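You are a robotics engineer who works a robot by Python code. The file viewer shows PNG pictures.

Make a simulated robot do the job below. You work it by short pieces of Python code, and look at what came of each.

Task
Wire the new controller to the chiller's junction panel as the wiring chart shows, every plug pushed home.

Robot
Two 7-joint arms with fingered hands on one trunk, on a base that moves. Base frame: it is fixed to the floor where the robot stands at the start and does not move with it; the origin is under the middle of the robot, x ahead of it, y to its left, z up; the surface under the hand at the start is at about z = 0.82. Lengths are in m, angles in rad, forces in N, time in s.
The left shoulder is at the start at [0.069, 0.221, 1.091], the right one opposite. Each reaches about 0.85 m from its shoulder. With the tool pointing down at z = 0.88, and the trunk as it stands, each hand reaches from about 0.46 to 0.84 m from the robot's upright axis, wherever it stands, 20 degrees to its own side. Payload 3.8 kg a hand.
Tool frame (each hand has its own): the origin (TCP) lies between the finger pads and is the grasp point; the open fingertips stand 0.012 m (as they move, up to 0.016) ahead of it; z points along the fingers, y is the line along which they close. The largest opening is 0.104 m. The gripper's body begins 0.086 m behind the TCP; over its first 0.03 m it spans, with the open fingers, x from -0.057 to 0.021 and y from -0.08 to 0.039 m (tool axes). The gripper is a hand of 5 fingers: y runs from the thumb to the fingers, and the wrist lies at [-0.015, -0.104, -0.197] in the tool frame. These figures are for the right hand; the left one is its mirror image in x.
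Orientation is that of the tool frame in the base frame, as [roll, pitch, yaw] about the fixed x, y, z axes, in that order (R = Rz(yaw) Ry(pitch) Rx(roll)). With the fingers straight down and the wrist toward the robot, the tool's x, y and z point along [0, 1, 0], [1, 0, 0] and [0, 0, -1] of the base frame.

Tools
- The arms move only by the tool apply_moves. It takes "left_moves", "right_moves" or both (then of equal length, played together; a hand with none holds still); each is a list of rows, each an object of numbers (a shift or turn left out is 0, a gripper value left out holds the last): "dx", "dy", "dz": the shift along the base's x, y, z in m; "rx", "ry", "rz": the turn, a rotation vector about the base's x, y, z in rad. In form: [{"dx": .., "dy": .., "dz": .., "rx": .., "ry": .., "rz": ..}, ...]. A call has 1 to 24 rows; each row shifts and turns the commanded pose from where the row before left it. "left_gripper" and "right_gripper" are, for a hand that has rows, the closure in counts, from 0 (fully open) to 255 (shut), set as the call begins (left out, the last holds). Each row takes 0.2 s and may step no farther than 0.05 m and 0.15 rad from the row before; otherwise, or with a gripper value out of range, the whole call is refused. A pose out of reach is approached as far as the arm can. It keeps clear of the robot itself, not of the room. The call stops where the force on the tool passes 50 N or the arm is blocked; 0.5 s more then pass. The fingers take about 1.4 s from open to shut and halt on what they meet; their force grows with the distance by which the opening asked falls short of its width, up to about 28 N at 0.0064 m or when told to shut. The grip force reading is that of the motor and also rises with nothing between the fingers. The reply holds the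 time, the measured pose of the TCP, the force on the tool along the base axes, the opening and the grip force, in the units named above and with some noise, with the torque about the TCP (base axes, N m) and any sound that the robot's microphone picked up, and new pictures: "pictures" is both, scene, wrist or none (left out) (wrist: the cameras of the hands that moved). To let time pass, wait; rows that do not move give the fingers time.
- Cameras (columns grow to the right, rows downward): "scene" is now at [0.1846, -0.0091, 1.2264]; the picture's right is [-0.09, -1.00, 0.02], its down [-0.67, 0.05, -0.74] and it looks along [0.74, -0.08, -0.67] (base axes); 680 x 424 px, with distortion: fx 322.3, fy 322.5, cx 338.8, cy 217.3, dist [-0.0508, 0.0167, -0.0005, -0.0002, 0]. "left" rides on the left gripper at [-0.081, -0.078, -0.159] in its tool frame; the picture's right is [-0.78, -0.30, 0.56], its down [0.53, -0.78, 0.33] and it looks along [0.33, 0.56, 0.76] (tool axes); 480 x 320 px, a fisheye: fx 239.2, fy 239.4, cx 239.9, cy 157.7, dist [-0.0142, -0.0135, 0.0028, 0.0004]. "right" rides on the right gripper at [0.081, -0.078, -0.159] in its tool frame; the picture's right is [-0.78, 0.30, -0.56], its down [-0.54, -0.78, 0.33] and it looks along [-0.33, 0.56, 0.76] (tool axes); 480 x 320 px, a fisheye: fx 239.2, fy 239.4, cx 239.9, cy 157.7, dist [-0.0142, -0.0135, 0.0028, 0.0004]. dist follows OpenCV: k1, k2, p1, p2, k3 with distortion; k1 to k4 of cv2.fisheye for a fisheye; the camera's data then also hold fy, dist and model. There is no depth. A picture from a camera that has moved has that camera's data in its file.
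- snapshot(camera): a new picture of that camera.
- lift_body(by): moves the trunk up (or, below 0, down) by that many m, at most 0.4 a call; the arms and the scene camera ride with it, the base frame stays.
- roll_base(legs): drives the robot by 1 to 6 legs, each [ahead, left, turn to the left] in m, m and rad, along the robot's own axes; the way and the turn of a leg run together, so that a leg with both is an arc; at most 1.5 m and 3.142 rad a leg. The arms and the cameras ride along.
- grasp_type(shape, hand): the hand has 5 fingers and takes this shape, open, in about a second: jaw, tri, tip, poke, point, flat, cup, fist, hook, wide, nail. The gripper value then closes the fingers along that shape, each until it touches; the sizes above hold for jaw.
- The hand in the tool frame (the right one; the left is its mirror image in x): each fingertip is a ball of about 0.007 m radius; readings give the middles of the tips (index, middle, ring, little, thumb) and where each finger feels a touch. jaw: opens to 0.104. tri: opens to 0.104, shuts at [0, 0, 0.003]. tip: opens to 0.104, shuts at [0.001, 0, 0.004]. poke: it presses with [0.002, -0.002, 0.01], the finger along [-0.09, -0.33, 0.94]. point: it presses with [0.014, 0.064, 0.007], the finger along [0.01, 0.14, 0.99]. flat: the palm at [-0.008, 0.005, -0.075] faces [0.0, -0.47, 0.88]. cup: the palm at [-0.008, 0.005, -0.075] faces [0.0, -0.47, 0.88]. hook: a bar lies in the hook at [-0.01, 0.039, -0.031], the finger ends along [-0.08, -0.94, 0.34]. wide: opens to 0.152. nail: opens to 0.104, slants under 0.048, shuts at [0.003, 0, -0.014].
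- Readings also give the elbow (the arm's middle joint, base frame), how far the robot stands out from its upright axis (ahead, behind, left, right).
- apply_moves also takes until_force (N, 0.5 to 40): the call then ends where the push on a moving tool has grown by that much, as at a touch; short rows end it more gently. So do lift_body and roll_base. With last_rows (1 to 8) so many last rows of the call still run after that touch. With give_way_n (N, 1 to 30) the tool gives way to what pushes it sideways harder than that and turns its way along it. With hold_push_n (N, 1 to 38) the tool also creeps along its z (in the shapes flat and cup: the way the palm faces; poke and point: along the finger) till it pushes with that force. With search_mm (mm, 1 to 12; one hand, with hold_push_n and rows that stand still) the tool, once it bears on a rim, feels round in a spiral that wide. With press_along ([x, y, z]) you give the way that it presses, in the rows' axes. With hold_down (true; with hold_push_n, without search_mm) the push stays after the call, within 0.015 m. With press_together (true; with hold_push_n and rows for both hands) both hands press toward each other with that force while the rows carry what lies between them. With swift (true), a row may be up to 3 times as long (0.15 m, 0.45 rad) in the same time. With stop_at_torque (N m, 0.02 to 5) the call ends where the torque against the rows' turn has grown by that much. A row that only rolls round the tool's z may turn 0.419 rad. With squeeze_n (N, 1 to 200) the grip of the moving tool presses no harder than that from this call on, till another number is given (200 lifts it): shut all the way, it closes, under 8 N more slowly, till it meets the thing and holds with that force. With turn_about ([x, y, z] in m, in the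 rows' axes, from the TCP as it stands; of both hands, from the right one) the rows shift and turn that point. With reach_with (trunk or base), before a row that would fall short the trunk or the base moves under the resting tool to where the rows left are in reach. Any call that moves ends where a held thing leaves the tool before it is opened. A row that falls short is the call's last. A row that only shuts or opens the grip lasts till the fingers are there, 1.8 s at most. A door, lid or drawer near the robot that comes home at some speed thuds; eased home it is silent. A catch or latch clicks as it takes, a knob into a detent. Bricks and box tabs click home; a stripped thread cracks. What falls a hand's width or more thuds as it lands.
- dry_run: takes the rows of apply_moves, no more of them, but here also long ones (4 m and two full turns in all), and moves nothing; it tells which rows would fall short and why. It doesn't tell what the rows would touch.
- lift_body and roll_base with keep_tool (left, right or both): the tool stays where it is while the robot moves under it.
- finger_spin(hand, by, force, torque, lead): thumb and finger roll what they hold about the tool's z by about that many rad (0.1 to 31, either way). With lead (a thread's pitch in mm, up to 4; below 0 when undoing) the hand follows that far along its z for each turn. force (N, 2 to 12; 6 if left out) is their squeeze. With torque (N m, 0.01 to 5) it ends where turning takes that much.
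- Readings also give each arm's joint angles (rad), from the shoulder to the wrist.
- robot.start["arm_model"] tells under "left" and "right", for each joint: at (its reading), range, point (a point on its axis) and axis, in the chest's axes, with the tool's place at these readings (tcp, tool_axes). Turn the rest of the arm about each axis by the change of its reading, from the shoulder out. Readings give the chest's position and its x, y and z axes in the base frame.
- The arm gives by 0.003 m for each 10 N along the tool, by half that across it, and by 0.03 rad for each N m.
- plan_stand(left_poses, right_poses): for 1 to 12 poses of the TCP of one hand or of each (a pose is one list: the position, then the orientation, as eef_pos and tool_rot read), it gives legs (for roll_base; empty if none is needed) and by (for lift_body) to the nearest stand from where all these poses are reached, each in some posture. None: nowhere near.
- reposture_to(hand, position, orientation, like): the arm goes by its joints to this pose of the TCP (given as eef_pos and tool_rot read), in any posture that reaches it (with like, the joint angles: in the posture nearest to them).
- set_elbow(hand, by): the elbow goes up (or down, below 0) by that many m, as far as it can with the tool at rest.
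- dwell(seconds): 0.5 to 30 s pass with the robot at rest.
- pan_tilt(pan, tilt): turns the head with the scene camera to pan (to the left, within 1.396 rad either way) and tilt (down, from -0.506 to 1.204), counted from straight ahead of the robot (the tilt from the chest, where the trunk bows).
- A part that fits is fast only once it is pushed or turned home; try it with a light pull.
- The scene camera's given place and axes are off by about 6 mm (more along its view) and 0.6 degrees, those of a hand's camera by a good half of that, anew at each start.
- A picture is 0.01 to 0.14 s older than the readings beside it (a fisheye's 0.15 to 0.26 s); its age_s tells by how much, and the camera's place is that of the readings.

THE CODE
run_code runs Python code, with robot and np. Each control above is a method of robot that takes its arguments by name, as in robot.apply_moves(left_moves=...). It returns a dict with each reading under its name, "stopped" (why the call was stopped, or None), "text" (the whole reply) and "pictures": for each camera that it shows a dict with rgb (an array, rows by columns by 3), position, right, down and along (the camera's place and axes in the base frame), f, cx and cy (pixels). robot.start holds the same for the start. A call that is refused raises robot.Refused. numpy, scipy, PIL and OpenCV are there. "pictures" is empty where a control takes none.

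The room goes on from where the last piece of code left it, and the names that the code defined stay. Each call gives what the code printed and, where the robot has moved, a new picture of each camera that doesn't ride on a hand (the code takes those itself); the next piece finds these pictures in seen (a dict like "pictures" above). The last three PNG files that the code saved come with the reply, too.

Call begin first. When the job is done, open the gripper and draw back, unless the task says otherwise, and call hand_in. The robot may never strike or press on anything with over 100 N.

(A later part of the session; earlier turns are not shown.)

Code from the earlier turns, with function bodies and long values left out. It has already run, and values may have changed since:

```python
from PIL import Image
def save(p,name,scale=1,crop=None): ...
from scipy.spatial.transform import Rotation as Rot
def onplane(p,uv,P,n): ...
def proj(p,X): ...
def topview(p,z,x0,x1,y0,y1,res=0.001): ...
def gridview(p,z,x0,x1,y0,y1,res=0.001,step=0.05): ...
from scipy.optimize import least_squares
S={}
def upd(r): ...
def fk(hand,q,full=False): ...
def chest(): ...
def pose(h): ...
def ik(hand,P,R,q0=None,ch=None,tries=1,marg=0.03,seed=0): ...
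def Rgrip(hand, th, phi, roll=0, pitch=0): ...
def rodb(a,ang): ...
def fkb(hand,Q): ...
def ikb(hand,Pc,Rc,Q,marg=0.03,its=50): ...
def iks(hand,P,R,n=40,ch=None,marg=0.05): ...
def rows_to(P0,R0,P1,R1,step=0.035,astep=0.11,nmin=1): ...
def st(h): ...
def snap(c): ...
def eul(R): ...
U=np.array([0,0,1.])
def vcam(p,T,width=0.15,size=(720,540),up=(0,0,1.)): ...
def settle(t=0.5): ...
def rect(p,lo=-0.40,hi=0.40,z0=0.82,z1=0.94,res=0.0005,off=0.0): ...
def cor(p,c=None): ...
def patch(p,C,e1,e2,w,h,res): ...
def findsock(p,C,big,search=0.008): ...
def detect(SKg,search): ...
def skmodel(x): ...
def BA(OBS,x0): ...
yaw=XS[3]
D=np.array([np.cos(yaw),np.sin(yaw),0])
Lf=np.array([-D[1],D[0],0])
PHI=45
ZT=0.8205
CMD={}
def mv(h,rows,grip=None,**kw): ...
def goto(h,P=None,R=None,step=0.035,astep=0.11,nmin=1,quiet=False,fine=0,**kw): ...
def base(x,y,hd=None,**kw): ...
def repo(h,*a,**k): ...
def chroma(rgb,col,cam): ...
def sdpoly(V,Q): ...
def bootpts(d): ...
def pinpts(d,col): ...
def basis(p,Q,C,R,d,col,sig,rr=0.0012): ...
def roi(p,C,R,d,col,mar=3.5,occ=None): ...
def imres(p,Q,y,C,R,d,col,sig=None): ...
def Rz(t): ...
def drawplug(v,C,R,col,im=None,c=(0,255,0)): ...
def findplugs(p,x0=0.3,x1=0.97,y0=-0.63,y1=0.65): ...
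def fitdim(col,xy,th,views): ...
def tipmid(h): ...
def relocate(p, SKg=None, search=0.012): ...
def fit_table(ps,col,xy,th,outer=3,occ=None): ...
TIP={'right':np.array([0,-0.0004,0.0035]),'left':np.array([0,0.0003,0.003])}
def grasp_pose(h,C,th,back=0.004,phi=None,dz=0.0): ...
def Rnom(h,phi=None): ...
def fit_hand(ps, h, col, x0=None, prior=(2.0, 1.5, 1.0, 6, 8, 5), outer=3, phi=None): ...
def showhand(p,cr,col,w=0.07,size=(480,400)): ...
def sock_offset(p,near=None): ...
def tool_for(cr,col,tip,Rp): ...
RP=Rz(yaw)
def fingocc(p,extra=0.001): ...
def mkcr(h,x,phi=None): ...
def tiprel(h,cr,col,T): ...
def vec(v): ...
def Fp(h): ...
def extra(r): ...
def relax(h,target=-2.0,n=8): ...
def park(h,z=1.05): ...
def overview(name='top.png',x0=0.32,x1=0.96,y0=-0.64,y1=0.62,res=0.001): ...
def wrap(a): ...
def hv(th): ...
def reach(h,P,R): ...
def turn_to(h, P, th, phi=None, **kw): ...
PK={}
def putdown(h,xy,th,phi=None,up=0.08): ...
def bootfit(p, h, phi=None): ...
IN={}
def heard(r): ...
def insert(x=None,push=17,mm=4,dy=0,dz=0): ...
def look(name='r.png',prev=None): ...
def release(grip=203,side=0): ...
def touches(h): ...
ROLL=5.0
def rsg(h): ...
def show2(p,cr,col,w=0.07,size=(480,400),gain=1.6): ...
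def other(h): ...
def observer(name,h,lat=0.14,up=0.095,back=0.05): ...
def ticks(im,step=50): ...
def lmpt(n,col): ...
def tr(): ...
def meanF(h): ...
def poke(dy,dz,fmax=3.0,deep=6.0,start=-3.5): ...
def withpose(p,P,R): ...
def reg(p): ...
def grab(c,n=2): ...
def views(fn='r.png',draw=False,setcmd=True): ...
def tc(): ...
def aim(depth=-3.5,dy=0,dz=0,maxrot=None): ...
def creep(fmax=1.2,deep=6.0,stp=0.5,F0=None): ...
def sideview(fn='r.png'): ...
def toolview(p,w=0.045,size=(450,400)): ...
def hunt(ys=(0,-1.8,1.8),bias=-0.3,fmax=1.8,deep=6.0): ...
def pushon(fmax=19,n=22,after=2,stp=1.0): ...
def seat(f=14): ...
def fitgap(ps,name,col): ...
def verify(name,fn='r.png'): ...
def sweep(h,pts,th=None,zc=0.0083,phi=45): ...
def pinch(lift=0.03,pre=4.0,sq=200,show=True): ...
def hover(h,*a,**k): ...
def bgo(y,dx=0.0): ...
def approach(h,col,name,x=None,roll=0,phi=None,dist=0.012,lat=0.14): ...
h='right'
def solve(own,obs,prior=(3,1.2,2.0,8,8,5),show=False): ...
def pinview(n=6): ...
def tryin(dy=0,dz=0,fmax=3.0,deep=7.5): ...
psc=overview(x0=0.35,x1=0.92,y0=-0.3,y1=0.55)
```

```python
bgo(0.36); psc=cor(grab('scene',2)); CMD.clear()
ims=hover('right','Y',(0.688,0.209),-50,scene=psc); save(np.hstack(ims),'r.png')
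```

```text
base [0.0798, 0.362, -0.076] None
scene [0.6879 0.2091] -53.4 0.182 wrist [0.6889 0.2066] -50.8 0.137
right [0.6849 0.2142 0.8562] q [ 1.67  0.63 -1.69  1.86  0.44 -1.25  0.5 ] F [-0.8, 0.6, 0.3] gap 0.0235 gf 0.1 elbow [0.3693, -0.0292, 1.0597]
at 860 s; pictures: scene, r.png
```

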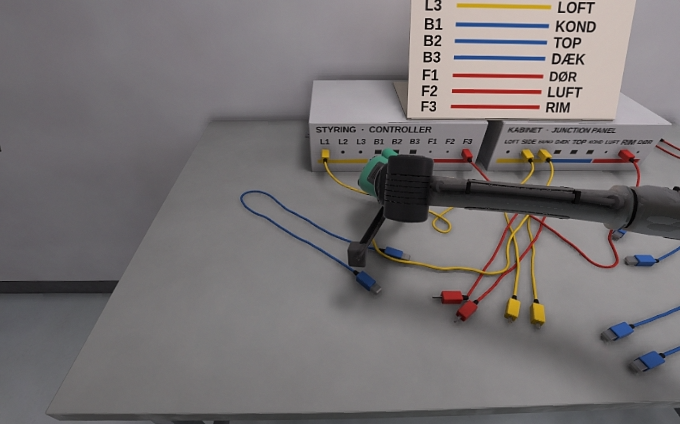

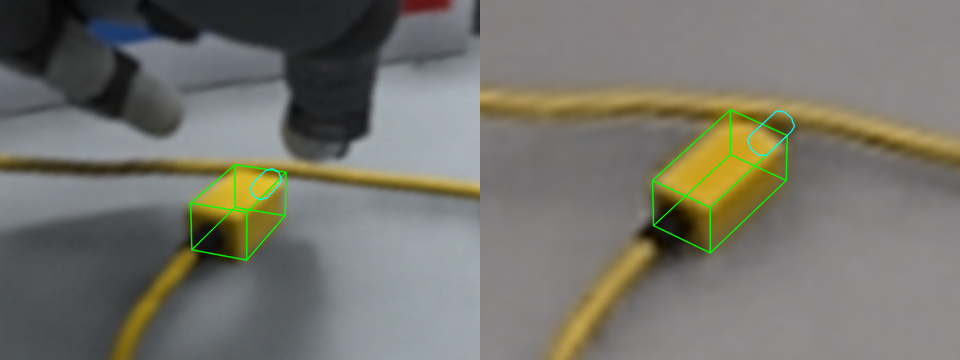

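```python
h='right'; PK['back']=0.006; ok=pinch(0.006,sq=20); save(np.hstack(PK['ims2']),'r2.png')
if ok:
    goto(h,pose(h)[0]-hv(PK['th'])*0.025+U*0.008,step=0.008); goto(h,pose(h)[0]+U*0.06,step=0.02)
    approach(h,'Y','L2',[PK['along']-1,-1.8,2.5,-5,0,0],roll=8)
```

```text
pressed 1.5 (5.1 N) closed 1.2 (2.7 N) along 3.3 []
right [0.6816 0.2168 0.8368] q [ 1.6   0.66 -1.7   1.89  0.29 -1.2   0.6 ] F [0.1, 0.7, 0.1] gap 0.0072 gf 9.0 elbow [0.3609, -0.0378, 1.0373]
['right_touch: [[0.0011, 0.006, 0.0038], -, -, -, [0.0001, -0.0093, 0.0037]]']
right [0.7728 0.3049 0.8715] q [ 1.58  0.58 -1.55  1.37  1.78 -0.34 -1.25] F [1.0, -1.3, -0.5] gap 0.0078 gf 9.1 elbow [0.3736, -0.0185, 1.0407]
own [-0.1 -0.1  0.8] ['L3', 'B1'] 0.02 obs [ 0.3  0.2 -0.3] 2 0.04 tip [-12.6  -0.6   0. ]
at 882 s; pictures: scene, r2.png, r.png
```

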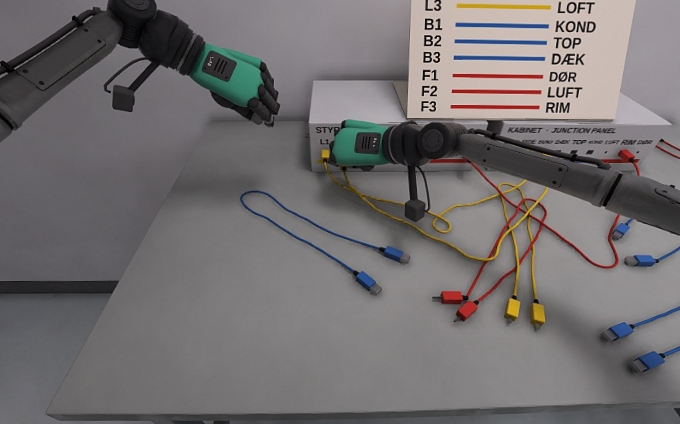

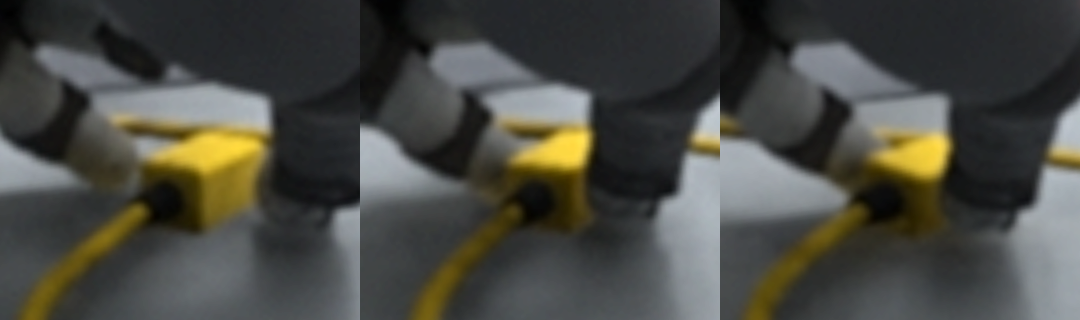

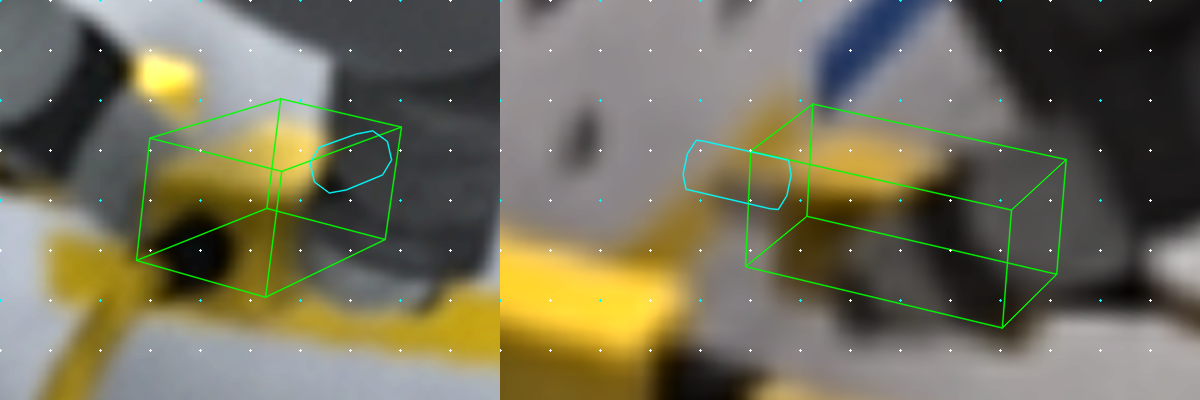

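```python
def aim(depth=-3.5,dy=0,dz=0):
    h=IN['h']; Rp=RP@Rot.from_euler('y',IN.get('dip',2.5),degrees=True).as_matrix()@RP.T@IN['Rp']
    P,R=tool_for(IN['cr'],IN['col'],IN['T']+(D*depth+Lf*dy+U*dz)*.001,Rp)
    return goto(h,P,R,step=0.003,astep=0.03,quiet=True)
def lean():
    R=CMD[IN['h']][1]; return np.degrees(np.arctan2(R[:,2]@D,-R[2,2]))
solve(dict(boot=(150,280,10),base=(197,250),blt=(150,172,8),brt=(272,200,8),brd=(265,312,10),flt=(275,125,8)),dict(flt=(778,185,7),fld=(775,280,8),frt=(830,135,10),tip=(712,188,8)))
IN['dip']=1.5; aim(-5); views(draw=True); z,c,im=pinview(); print(z,c,lean()); save(im,'r2.png',1.2)
```

```text
x [ 0.7 -2.5  0.2 -6.9 -1.   0.5 -0.6  0.  -0.1] max res 1.3 tip [-14.3  -0.6  -2. ]
own [0.  0.1 1.3] ['L3', 'B1'] 0.03 obs [ 0.3  0.5 -0.2] 2 0.06 tip [-5.5  0.5  1. ]
0.6412964878354009 31.26865 43.57385576930718
at 884 s; pictures: scene, r.png, r2.png
```

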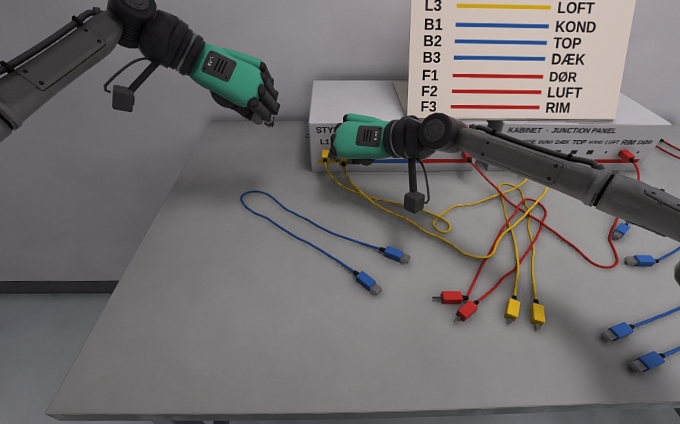

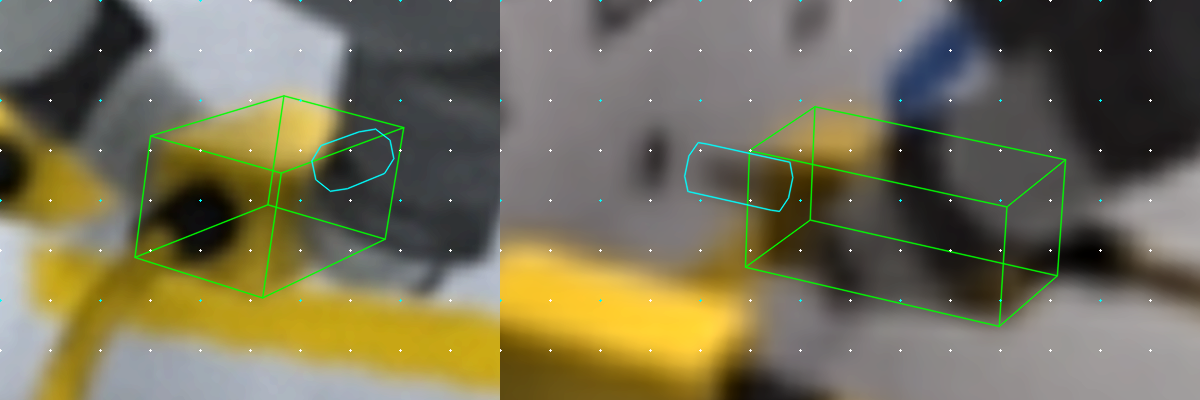

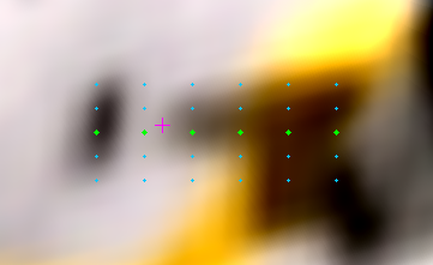

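```python
def slide(deep=7.0,fmax=3.5):
    h=IN['h']; F0=meanF(h); log=[]
    while True:
        mv(h,[vec(D*0.001)]*2 if tc()[0]<-0.5 else [vec(D*0.00125)]); F=meanF(h)-F0; t=tc(); log.append('%.1f:%.1f'%(t[0],-F[0]))
        if F[0]<-fmax or t[0]>=deep: break
    print('slide',' '.join(log),'F',F.round(1),S[h+'_finger_force']); return t[0]>=deep-1.3
aim(-4,0,0); ok=slide(); im=pinview(3)[2]
if ok: print(pushon(7))
views(draw=True,setcmd=False)
```

```text
slide -2.0:-0.1 -0.0:-0.4 1.3:0.4 2.5:1.7 3.8:1.9 5.0:2.9 6.3:3.9 F [-3.9 -0.2  0.5] 19.9
push 7:5 8:6 9:6 10:8 cmd [10.2 -0.1 -0.1] meas [ 6.6 -0.4  0.4] [-8.2 -0.9  0.4] 0.0076 20.1
False
own [-0.1  0.9  0.8] ['L3', 'B1'] 0.05 obs [0. 0. 0.] 0 0 tip [10.2 -0.1 -0.1]
at 897 s; pictures: scene, r.png
```

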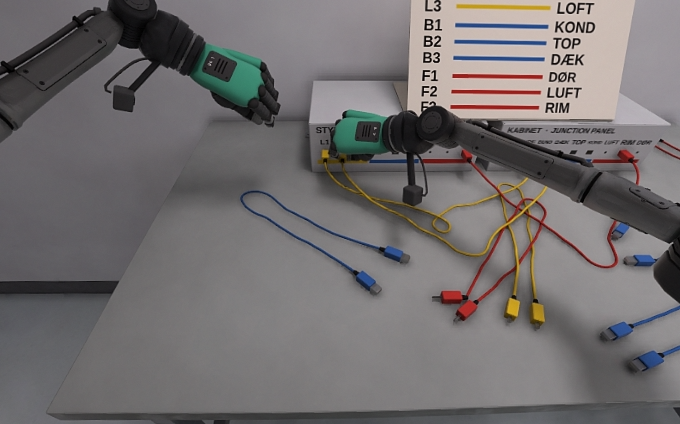

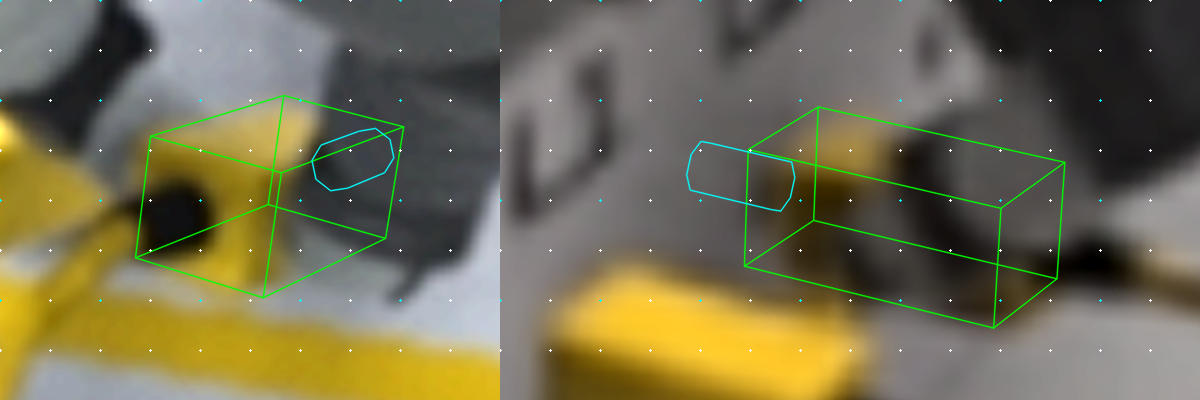

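```python
a=pinview(4)[2]
mv(h,[vec(-D*0.0025)]*2+[{}]); print(meanF(h))
mv(h,[{}]*4,grip=255,squeeze_n=4); print(meanF(h),S['right_finger_force'],tr()); b=pinview(4)[2]
pushon(3.5,n=6); c=pinview(4)[2]
save(np.hstack([a,b,c]),'r2.png'); views(draw=True,setcmd=False)
```

```text
[-1.23   -0.4406 -0.23  ]
[-0.6997 -0.0242 -0.04  ] 2.8 [ 6.0997 -0.3424  0.1865]
push 6:2 7:2 8:5 cmd [ 8.2 -0.2 -0.2] meas [ 8.   0.1 -0.8] [-4.6  0.1 -1.2] 0.0106 3.9
own [-0.4 -0.   0.7] ['L3', 'B1'] 0.04 obs [0. 0. 0.] 0 0 tip [ 8.2 -0.2 -0.2]
at 902 s; pictures: scene, r2.png, r.png
```

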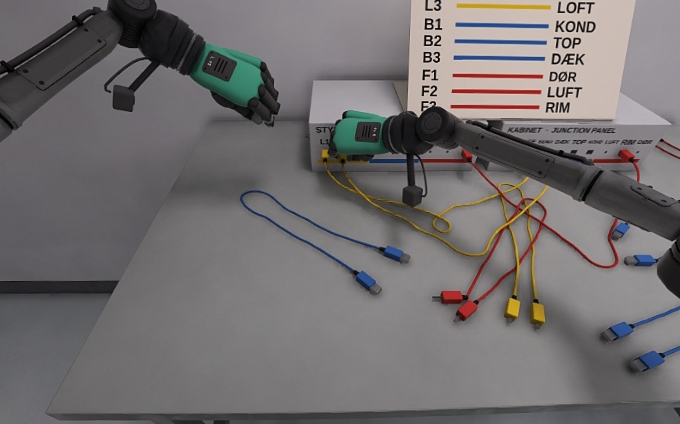

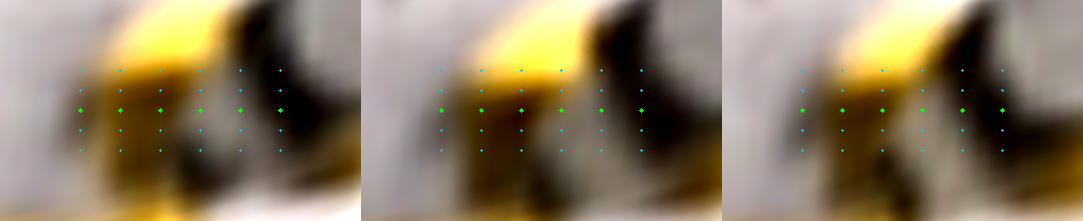

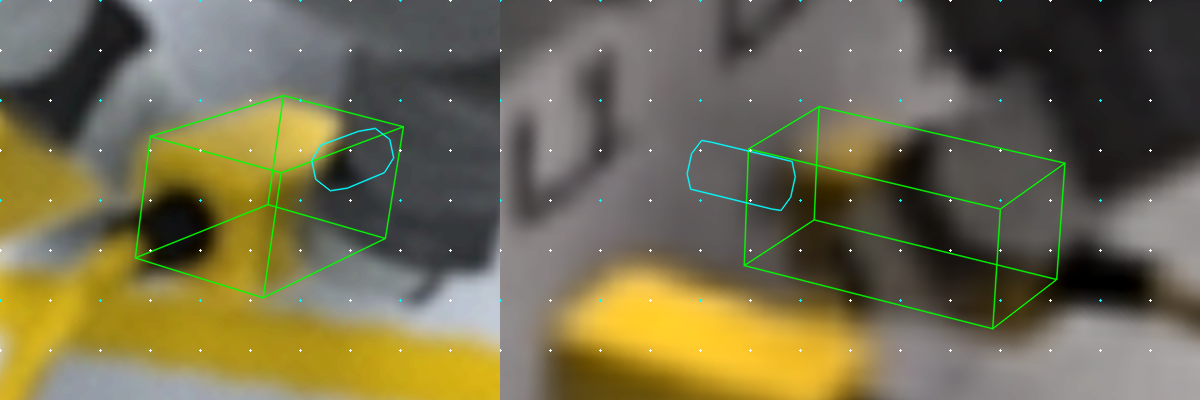

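```python
mv(h,[vec(-D*0.001)]*2+[{}]*3,grip=255,squeeze_n=200); print(meanF(h),S['right_finger_force'])
sn=pushon(18); print(sn,lean())
if sn: release(205,side=-1); verify('L2')
else: views(draw=True,setcmd=False)
```

```text
[-1.2715 -2.2547 -0.71  ] 27.8
push 7:4 8:3 9:4 10:5 11:7 12:9 13:10 14:11 15:13 16:9['heard: snap'] 17:11 18:13 cmd [18.2 -1.3  0.2] meas [13.1  0.2  0. ] [-12.7  -1.8  -1.5] 0.0066 27.7
True 43.3754146257298
released [ 0.4  0.3 -0.2] [-0.7  0.3  0.4]
gap fit L2 [0.1 1.1 0.  3.4]
at 921 s; pictures: scene, r.png
```

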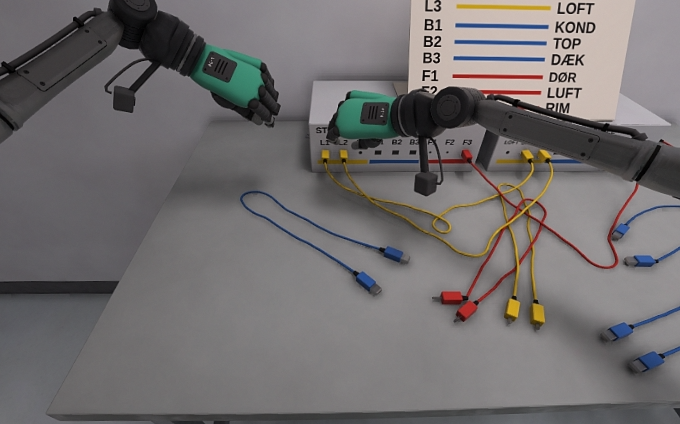

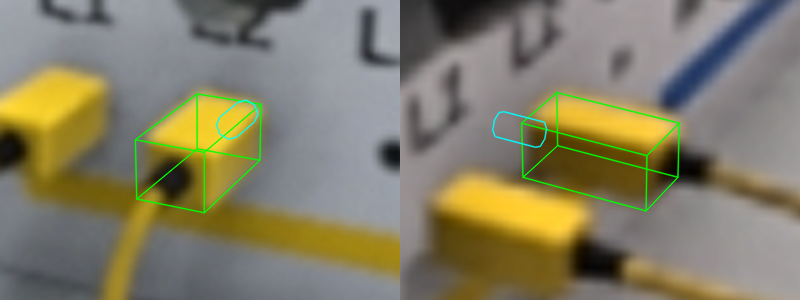

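```python
park('right'); park('left'); bgo(0.0); park('right')
turn_to('left',[0.70,0.04,0.90],20,10,grip=235); settle(); pa=cor(grab('left',4))
save(gridview(pa,ZT+0.004,0.44,0.80,-0.2,0.16,0.0004),'r.png'); park('left'); psc=overview(x0=0.35,x1=0.92,y0=-0.5,y1=0.55)
```

```text
base [0.0595, -0.0024, -0.068] None
at 938 s; pictures: scene, r.png, top.png
```

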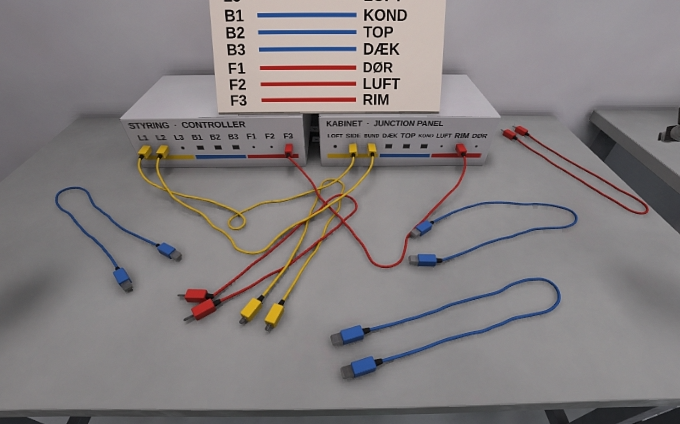

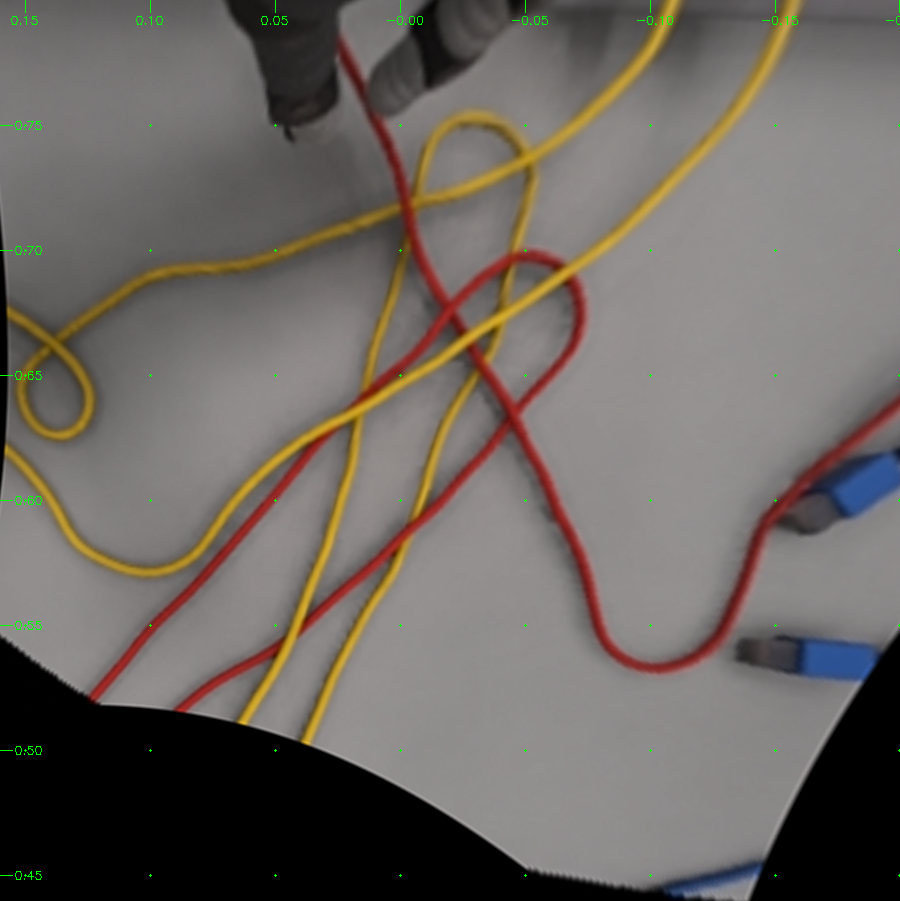

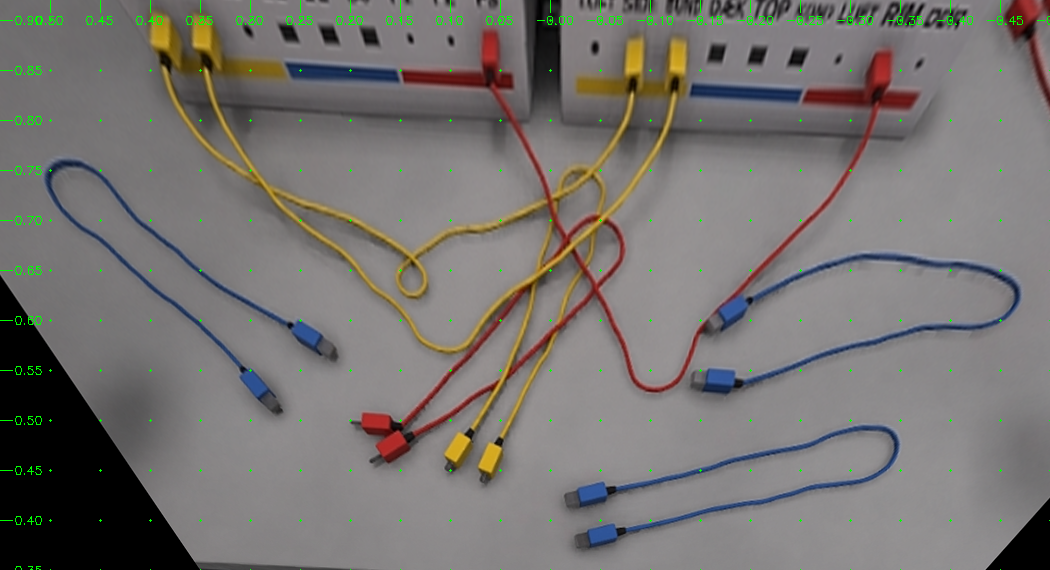

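```python
def feas(h,xy,th,bys,dx=0.0,z=0.0,zc=1.099):
    cR=Rz(yaw)@Rot.from_euler('y',0.208).as_matrix()
    for b_y in bys:
        ch=(np.array([0.06+0.049*b_y+0.03+dx,b_y,zc]),cR); P,R=grasp_pose(h,[*xy,0],th); R=Rgrip(h,th,PHI,ROLL*rsg(h))
        Q,pts=iks(h,P+U*z,R,ch=ch,marg=0.03); m=(Q[:,5]<0)&(Q[:,0]>0.9)&(Q[:,4]>-0.5); Q=Q[m]; pts=pts[m]
        if len(Q): i=np.argmax(Q[:,5]); print(h,xy,th,'base y',b_y,'dx',dx,len(Q),Q[i].round(2),pts[i,3].round(2))
        else: print(h,xy,th,'base y',b_y,'dx',dx,'none')
for xy,th in(((0.47,0.09),150),((0.46,0.057),165)):
    C,t1,e=fit_table([psc],'Y',xy,th); print(C,t1,e)
    feas('left',xy,round(t1),(-0.05,-0.15,-0.25)); feas('left',xy,round(t1),(-0.05,-0.15,),dx=-0.1)
```

```text
[0.4686 0.0912 0.8267] 147.18996625582733 0.03185036510360075
left (0.47, 0.09) 147 base y -0.05 dx 0.0 2 [ 2.07  0.13 -2.27  1.61  1.79 -1.96  2.08] [0.42 0.17 1.16]
left (0.47, 0.09) 147 base y -0.15 dx 0.0 2 [ 2.1   0.45 -2.3   1.8   1.57 -1.97  2.01] [0.4  0.16 1.16]
left (0.47, 0.09) 147 base y -0.25 dx 0.0 1 [ 2.12  0.76 -2.34  1.89  1.31 -1.98  1.84] [0.36 0.14 1.15]
left (0.47, 0.09) 147 base y -0.05 dx -0.1 1 [ 1.96  0.02 -2.29  1.12  1.65 -1.98  1.72] [0.33 0.14 1.12]
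left (0.47, 0.09) 147 base y -0.15 dx -0.1 2 [ 1.97  0.33 -2.23  1.34  1.43 -1.97  1.69] [0.32 0.13 1.13]
[0.4583 0.0591 0.8267] 155.89659272796573 0.029240713214423064
left (0.46, 0.057) 156 base y -0.05 dx 0.0 2 [ 2.06  0.04 -2.28  1.48  1.97 -1.98  2.16] [0.42 0.14 1.15]
left (0.46, 0.057) 156 base y -0.15 dx 0.0 2 [ 2.1   0.34 -2.31  1.7   1.78 -1.96  2.11] [0.41 0.13 1.16]
left (0.46, 0.057) 156 base y -0.25 dx 0.0 1 [ 2.12  0.64 -2.36  1.8   1.53 -1.98  1.98] [0.37 0.12 1.15]
left (0.46, 0.057) 156 base y -0.05 dx -0.1 2 [ 1.97 -0.16 -2.46  0.93  1.94 -1.98  1.75] [0.32 0.09 1.12]
left (0.46, 0.057) 156 base y -0.15 dx -0.1 2 [ 1.98  0.19 -2.32  1.2   1.67 -1.98  1.77] [0.32 0.09 1.13]
at 938 s; pictures: none, as the robot has not moved
```

```python
bgo(-0.12,dx=-0.03); psc=cor(grab('scene',2)); h='left'
turn_to(h,[0.50,0.11,0.97],90); st(h)
P,R=grasp_pose(h,[0.4686,0.0912,0],147,0.006)
print(reach(h,P+U*0.08,R)); print(reach(h,P,Rgrip(h,147,45,-5)))
```

```text
base [0.0214, -0.121, -0.069] None
goto left stopped: None err [0.0063 0.0596 0.0395] 0.754 F [0.0, -0.4, 0.2]
left [0.5063 0.1696 1.0095] q [ 0.98  1.77 -0.53  2.51  1.02 -1.05  0.09] F [0.0, -0.4, 0.2] gap 0.0068 gf 0.0 elbow [0.1134, 0.3829, 1.141]
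left hand would fall short: row 1 (row 1: joint 4 at its end (1 is at the shoulder); short by 0.019 m and 0.244 rad; another posture of the arm reaches the last pose; with reach_with the robot looks for a place from which the rows are in reach)
left fingertips at the last pose, as now bent (base frame): [[0.479, 0.098, 0.906], [0.496, 0.071, 0.949], [0.489, 0.07, 0.966], [0.486, 0.072, 0.979], [0.467, 0.079, 0.907]]
left hand would fall short: row 1, 2 (row 1: joint 4 at its end (1 is at the shoulder); short by 0.029 m and 0.244 rad; another posture of the arm reaches the last pose; with reach_with the robot looks for a place from which the rows are in reach)
left fingertips at the last pose, as now bent (base frame): [[0.479, 0.098, 0.827], [0.494, 0.068, 0.869], [0.486, 0.066, 0.885], [0.482, 0.066, 0.898], [0.467, 0.079, 0.826]]
at 942 s; pictures: scene
```

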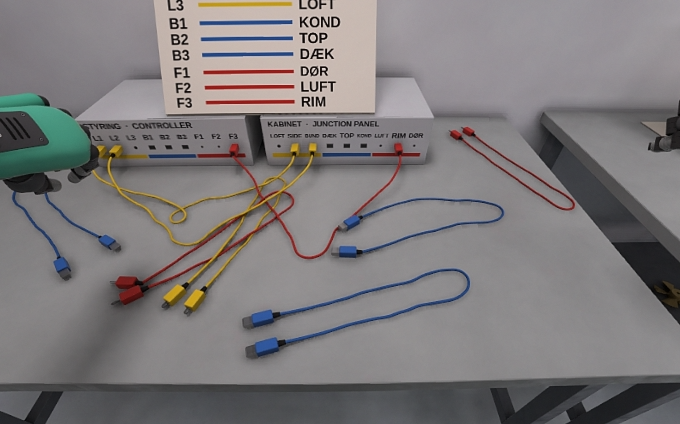

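```python
CMD.clear(); goto(h,[0.58,0.17,1.01])
for zz in (0.10,0.06):
    Q,pts=iks(h,P+U*zz,R,marg=0.01); m=(Q[:,5]<0)&(Q[:,0]>0.9)&(Q[:,4]>-0.5); print(zz,Q[m].round(2))
Ph=P+U*0.10+np.array([0.05,0,0]); Rh=Rgrip(h,135,45)
Q,pts=iks(h,Ph,Rh,marg=0.02); m=(Q[:,5]<0)&(Q[:,0]>0.9)&(Q[:,4]>-0.5); q=Q[m][np.argmax(Q[m][:,0])]; print(q)
repo(h,Ph,Rh,like=q); st(h)
print(reach(h,P+U*0.05,R)); print(reach(h,P,Rgrip(h,147,45,-5)))
```

```text
0.1 [[ 2.35  0.4  -2.31  1.71  1.78 -1.99  1.78]]
0.06 [[ 2.23  0.41 -2.28  1.7   1.71 -1.98  1.83]]
[ 2.2678  0.3964 -2.2329  1.6249  1.5418 -1.9759  1.5562]
left [0.525  0.0871 0.932 ] q [ 2.31  0.36 -2.29  1.62  1.59 -1.93  1.56] F [0.1, -0.3, 0.1] gap 0.0068 gf 0.1 elbow [0.3659, 0.1634, 1.2185]
every row is in reach
left fingertips at the last pose, as now bent (base frame): [[0.48, 0.096, 0.875], [0.496, 0.069, 0.918], [0.489, 0.068, 0.935], [0.486, 0.069, 0.949], [0.467, 0.077, 0.877]]
every row is in reach
left fingertips at the last pose, as now bent (base frame): [[0.48, 0.097, 0.826], [0.494, 0.066, 0.868], [0.487, 0.064, 0.885], [0.482, 0.064, 0.898], [0.467, 0.077, 0.826]]
at 946 s; pictures: scene
```

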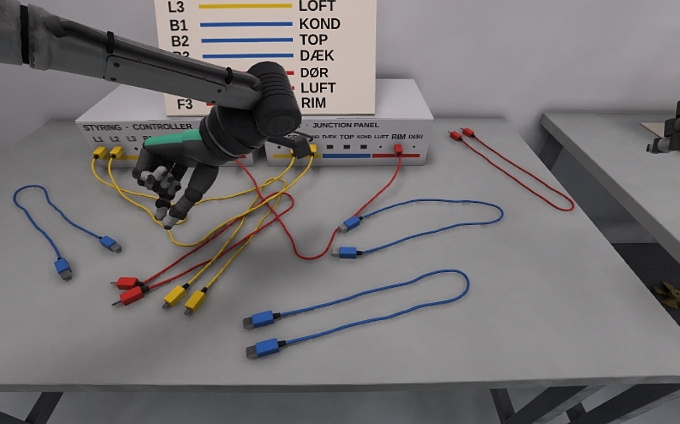

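```python
ims=hover(h,'Y',(0.4686,0.0912),147,scene=psc,grip=200,back=0.006); save(np.hstack(ims),'r.png')
C2,t2,e=fit_table([psc],'Y',(0.4583,0.0591),156); d=hv(PK['th']); print('neighbour along/lat',(C2-PK['C'])@d,(C2-PK['C'])@np.cross(U,d))
```

```text
scene [0.4688 0.0916] 146.9 0.042 wrist [0.4663 0.0931] 145.7 0.074
left [0.475  0.0857 0.8527] q [ 2.17  0.36 -2.33  1.67  1.7  -1.9   1.86] F [0.2, -0.1, -0.4] gap 0.0197 gf 0.1 elbow [0.3785, 0.1633, 1.1815]
neighbour along/lat -0.01062514081686838 0.03217174750699077
at 950 s; pictures: scene, r.png
```

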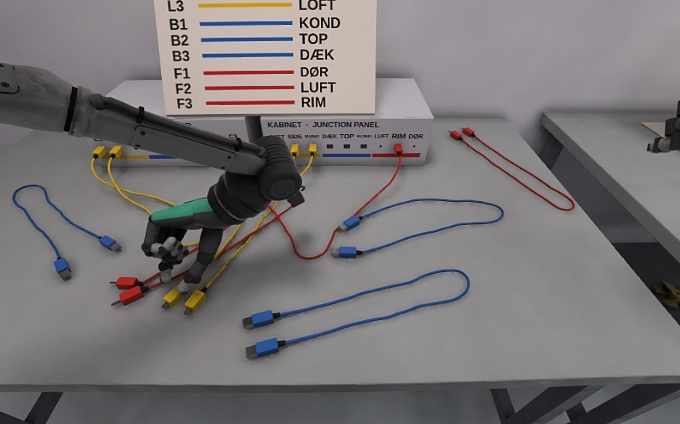

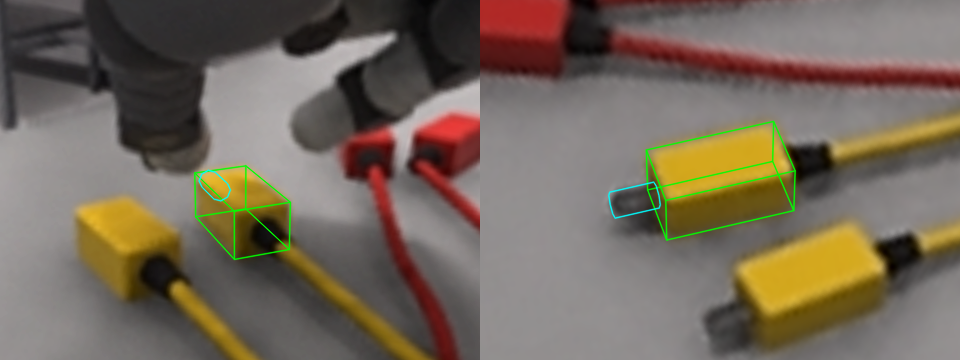

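```python
def press(pre=4.0,lat=0.0,roll=None):
    h=PK['h']; th=PK['th']+180*PK['rev']; P,R=grasp_pose(h,PK['C'],th,PK['back'],PK['phi']); PK['roll']=ROLL if roll is None else roll
    R=Rgrip(h,th,PK['phi'],PK['roll']*rsg(h)); lf=np.cross(U,hv(th)); P=P+lf*(0.001*rsg(h)+lat); PK['P']=P
    CMD[h]=PK['toolw']
    r=goto(h,P+U*0.015,R,step=0.01,quiet=True); r=goto(h,P+U*0.004,R,step=0.004,until_force=5,quiet=True)
    for k in range(2):
        r=mv(h,[{}]*8,hold_push_n=pre,press_along=[0,0,-1],hold_down=True); z1=pose(h)[0][2]-P[2]; F1=Fp(h)[2]
        if F1>2: break
    PK['pa']=cor(grab(h,2)); print('pressed %.1f (%.1f N)'%(z1*1e3,F1),touches(h)); return z1<0.0032
def close(lift=0.02,pre=4.0,sq=200):
    h=PK['h']; th=PK['th']+180*PK['rev']; P=PK['P']
    r=mv(h,[{}]*7,grip=255,hold_push_n=pre,press_along=[0,0,-1],squeeze_n=sq); z2=pose(h)[0][2]-P[2]; pb=cor(grab(h,2))
    P1,R1=pose(h); along=(PK['C']-P1-R1@TIP[h])@hv(th)*1000-4
    print('closed %.1f (%.1f N) along %.1f'%(z2*1e3,Fp(h)[2],along),heard(r))
    r=goto(h,pose(h)[0]+U*lift,step=0.008,quiet=True); settle(); st(h); pc=cor(grab(h,3)); print(touches(h))
    PK.update(along=along,pb=pb,pc=pc)
    PK['ims2']=[np.clip(vcam(p,p['tool'][0],0.07,(330,260))['rgb']*1.5,0,255).astype(np.uint8) for p in(PK['pa'],pb,pc)]
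    save(np.hstack(PK['ims2']),'r2.png')
    return S[h+'_finger_force']>6 and S[h+'_finger_gap']>0.003
def pinch(lift=0.02,lat=0.0,roll=None):
    if not press(lat=lat,roll=roll):
        p=PK['pa']; save(np.clip(vcam(p,p['tool'][0],0.1,(600,400))['rgb']*1.4,0,255).astype(np.uint8),'r2.png'); return False
    return close(lift)
ok=pinch(0.02,roll=3); print(ok)
```

```text
pressed 0.7 (4.1 N) ['left_touch: [-, -, -, -, [-0.0017, -0.0226, 0.0116]]']
closed 0.3 (2.9 N) along 1.7 []
left [0.4753 0.0888 0.8506] q [ 2.16  0.35 -2.34  1.68  1.67 -1.92  1.9 ] F [0.1, 0.5, 0.4] gap 0.0071 gf 12.3 elbow [0.3805, 0.1585, 1.1779]
['left_touch: [[-0.004, 0.0055, 0.0039], -, -, -, [0.0007, -0.0089, 0.0026]]']
True
at 959 s; pictures: scene, r2.png
```

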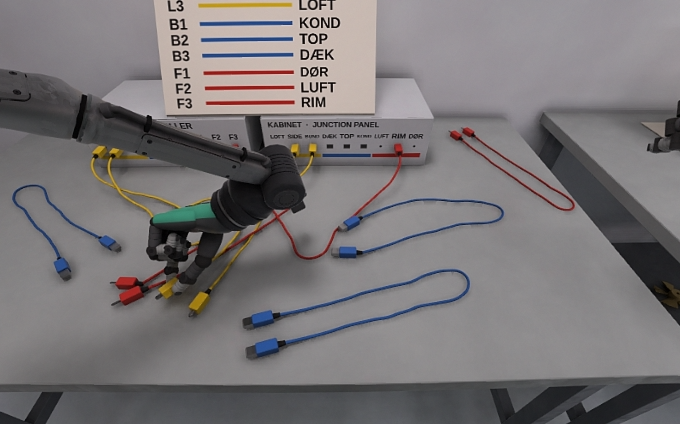

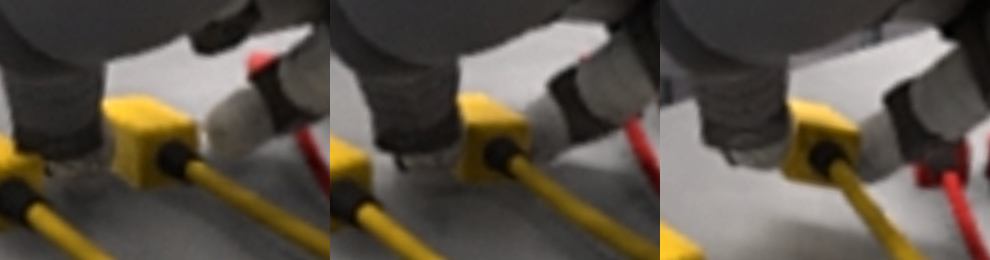

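```python
ims=[]
for k in range(3):
    settle(1.5); p=cor(grab(h,1)); ims.append(np.clip(vcam(p,p['tool'][0],0.07,(330,260))['rgb']*1.5,0,255).astype(np.uint8)); print(touches(h),S[h+'_finger_gap'])
save(np.hstack(ims),'r2.png')
```

```text
['left_touch: [[-0.0044, 0.0048, 0.0038], -, -, -, [0.0002, -0.0089, 0.0035]]'] 0.0071
['left_touch: [[-0.0042, 0.0048, 0.0048], -, -, -, [-0.0015, -0.0105, 0.0026]]'] 0.0071
['left_touch: [[-0.004, 0.0058, 0.0033], -, -, -, [-0.0008, -0.0092, 0.0031]]'] 0.0071
at 965 s; pictures: scene, r2.png
```

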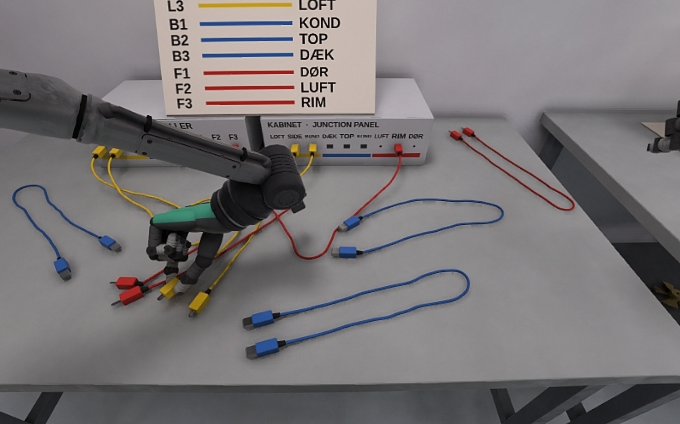

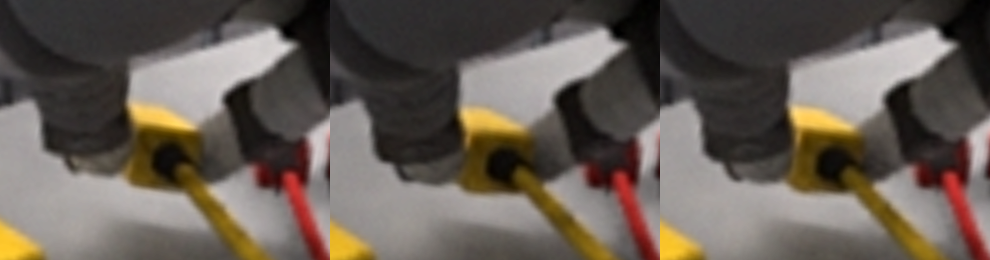

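```python
def carry(h,P,th,**k):
    r=turn_to(h,P,th,step=0.015,astep=0.08,until_force=6,**k); print('carry',pose(h)[0],Fp(h),S[h+'_finger_gap'],r['stopped']); return not r['stopped']
CMD.clear()
ok=carry(h,[0.50,0.13,0.92],140) and carry(h,[0.58,0.2,1.0],100) and carry(h,[0.63,0.22,0.98],30); st(h)
```

```text
carry [0.5001 0.1297 0.9215] [-0.1 -0.5 -0.1] 0.0063 None
carry [0.5801 0.2004 0.9993] [-0.6 -0.3 -1.1] 0.0085 None
carry [0.6305 0.2206 0.9815] [ 0.2  0.  -0.4] 0.0082 None
left [0.6305 0.2206 0.9815] q [ 2.43  1.52 -2.13  1.98  1.34 -0.7  -0.67] F [0.2, 0.0, -0.4] gap 0.0082 gf 12.5 elbow [0.1695, 0.3814, 1.1065]
at 979 s; pictures: scene
```

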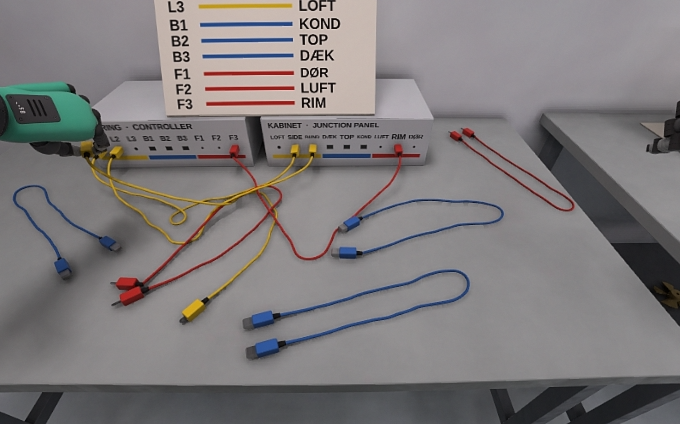

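```python
base(0.06+0.049*0.17,0.17,keep_tool='left'); st(h)
approach(h,'Y','L3',[PK['along']-1.5,0.8,1.5,12,0,-4],roll=14)
```

```text
base [0.0688, 0.164, -0.07] None
left [0.6289 0.2152 0.981 ] q [ 2.26  0.77 -1.96  2.17  0.83 -1.04  0.45] F [0.2, -0.1, -0.3] gap 0.0078 gf 12.6 elbow [0.3721, 0.5499, 1.1911]
left [0.7746 0.268  0.8721] q [ 1.94  0.78 -2.03  1.49  1.89 -0.31 -1.24] F [0.2, -0.4, 0.2] gap 0.0078 gf 12.7 elbow [0.3903, 0.5542, 1.1252]
own [-0.5 -0.3 -0.3] ['F1', 'F2'] 0.01 obs [-0.2  0.2 -0.6] 5 0.07 tip [-11.5   0.2  -1. ]
at 997 s; pictures: scene, r.png
```

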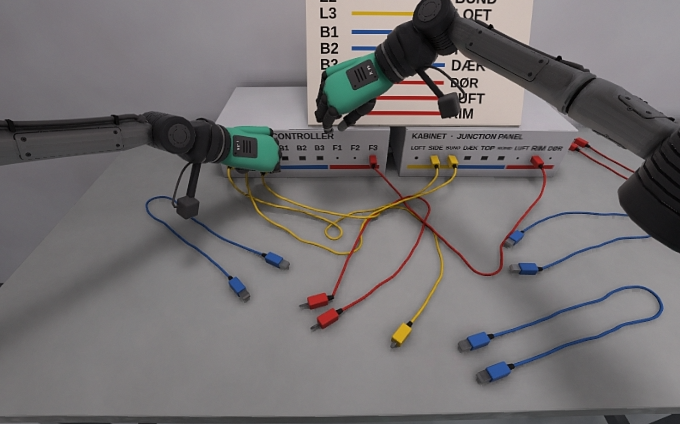

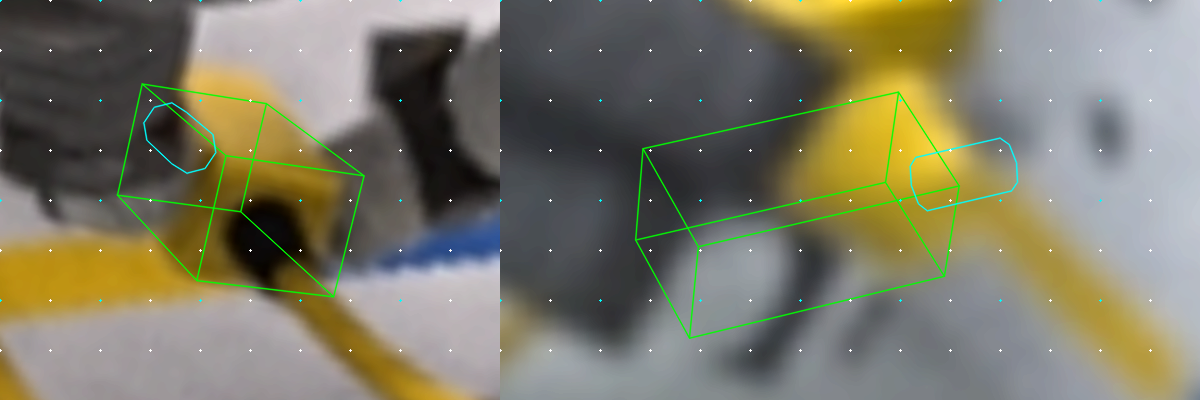

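```python
def solve(own,obs,prior=(3,1.5,2.5,15,8,6)):
    h,col=IN['h'],IN['col']; P,R=IN['toolw']; x0=IN['x'].copy(); xp=np.array([x0[0],-1.8 if h=='right' else 1.0,1.5,x0[3],0,0])
    def f(z):
        c,r=mkcr(h,z[:6],IN['phi']); out=[]
        for k,(lms,du,sg) in enumerate(((own,0,5.),(obs,500,6.))):
            for n,uv in lms.items():
                X=P+R@(c+r@lmpt(n,col))+(z[6:9]*0.001 if k==1 else 0)
                out.append((proj(IN['v'][k],X)[0]-[uv[0]-du,uv[1]])/(uv[2] if len(uv)>2 else sg))
        e=z[:6]-xp; e[1]-=np.radians(z[5])*(z[0]+4); e[2]+=np.radians(z[4])*(z[0]+4)
        return np.r_[np.concatenate(out),e/np.array(prior),z[6:9]/[1.3,0.6,0.6]]
    s=least_squares(f,np.r_[x0,0,0,0],loss='soft_l1'); IN['x']=s.x[:6]; IN['cr']=mkcr(h,s.x[:6],IN['phi'])
    print('x',s.x.round(1),'max res',np.abs(s.fun[:-9]).max().round(1),'tip',tc().round(1))
def recheck():
    aim(-5); views(draw=True); z,c,im=pinview(); print('pin z',round(z,1),'contrast',round(c),'lean',round(lean(),1))
    a=np.array(Image.open('r.png')); b=np.zeros((400,im.shape[1],3),np.uint8); b[:im.shape[0]]=im; save(np.hstack([a,b]),'r.png',0.85)
solve(dict(boot=(280,265,9),base=(263,230),brt=(345,180,7),blt=(218,162,8),bld=(195,278,8),frt=(262,80,8)),dict(frt=(965,160,10),flt=(915,70,12),frd=(955,250,12),tip=(1027,130,8)))
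IN['dip']=1.0; recheck()
```

```text
x [ 2.   1.   2.4 11.  -6.6 -6.2  0.2  0.   0.1] max res 1.6 tip [-9.8 -0.5  2.6]
own [0.6 0.6 0.4] ['F1', 'F2'] 0.04 obs [-0.2  0.1 -0.5] 6 0.08 tip [-5.2  0.8  0.9]
pin z -3.3 contrast 5 lean 37.4
at 1001 s; pictures: scene, r.png
```

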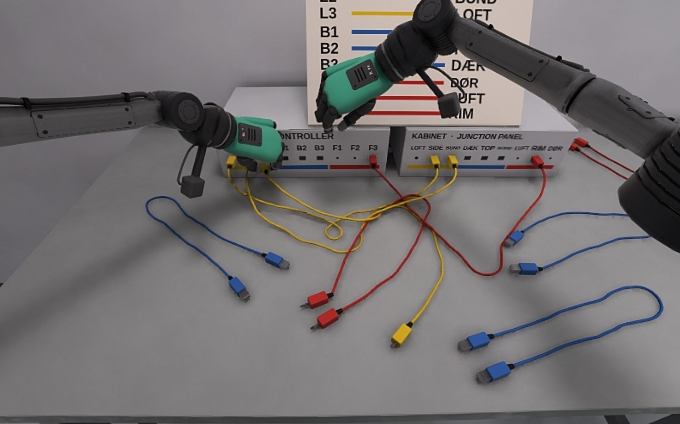

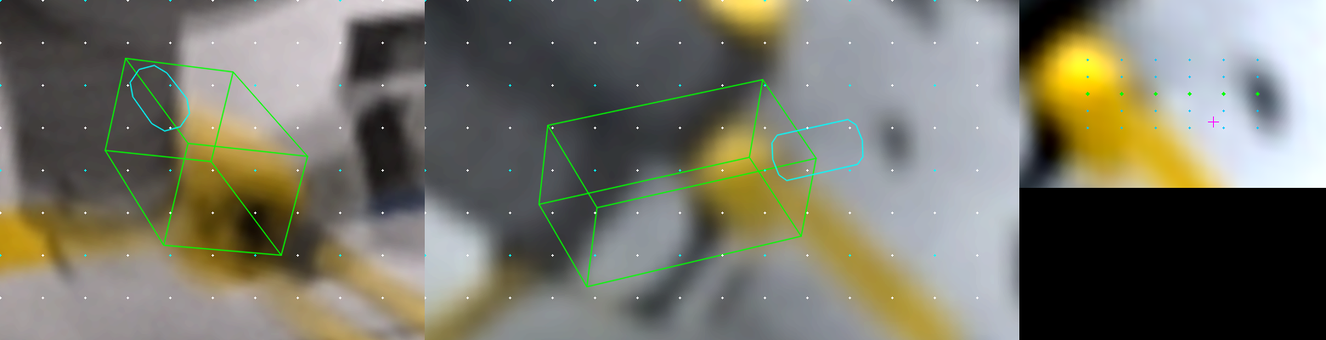

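```python
st(h); print(touches(h)); views(draw=False,setcmd=False); st(h)
```

```text
left [0.778  0.2663 0.8737] q [ 1.96  0.7  -2.    1.38  1.95 -0.47 -1.19] F [0.4, 0.1, -0.3] gap 0.0073 gf 12.5 elbow [0.4048, 0.5304, 1.126]
['left_touch: [[-0.0017, 0.0058, 0.0045], -, -, -, [-0.0013, -0.0095, 0.0032]]']
own [0.5 0.6 0.4] ['F1', 'F2'] 0.05 obs [-0.2  0.3 -0.6] 6 0.09 tip [-5.2  0.8  0.9]
left [0.778  0.2664 0.8737] q [ 1.96  0.7  -2.    1.38  1.95 -0.47 -1.19] F [-0.5, -0.5, 1.3] gap 0.0081 gf 12.6 elbow [0.4048, 0.5304, 1.126]
at 1002 s; pictures: scene, r.png
```

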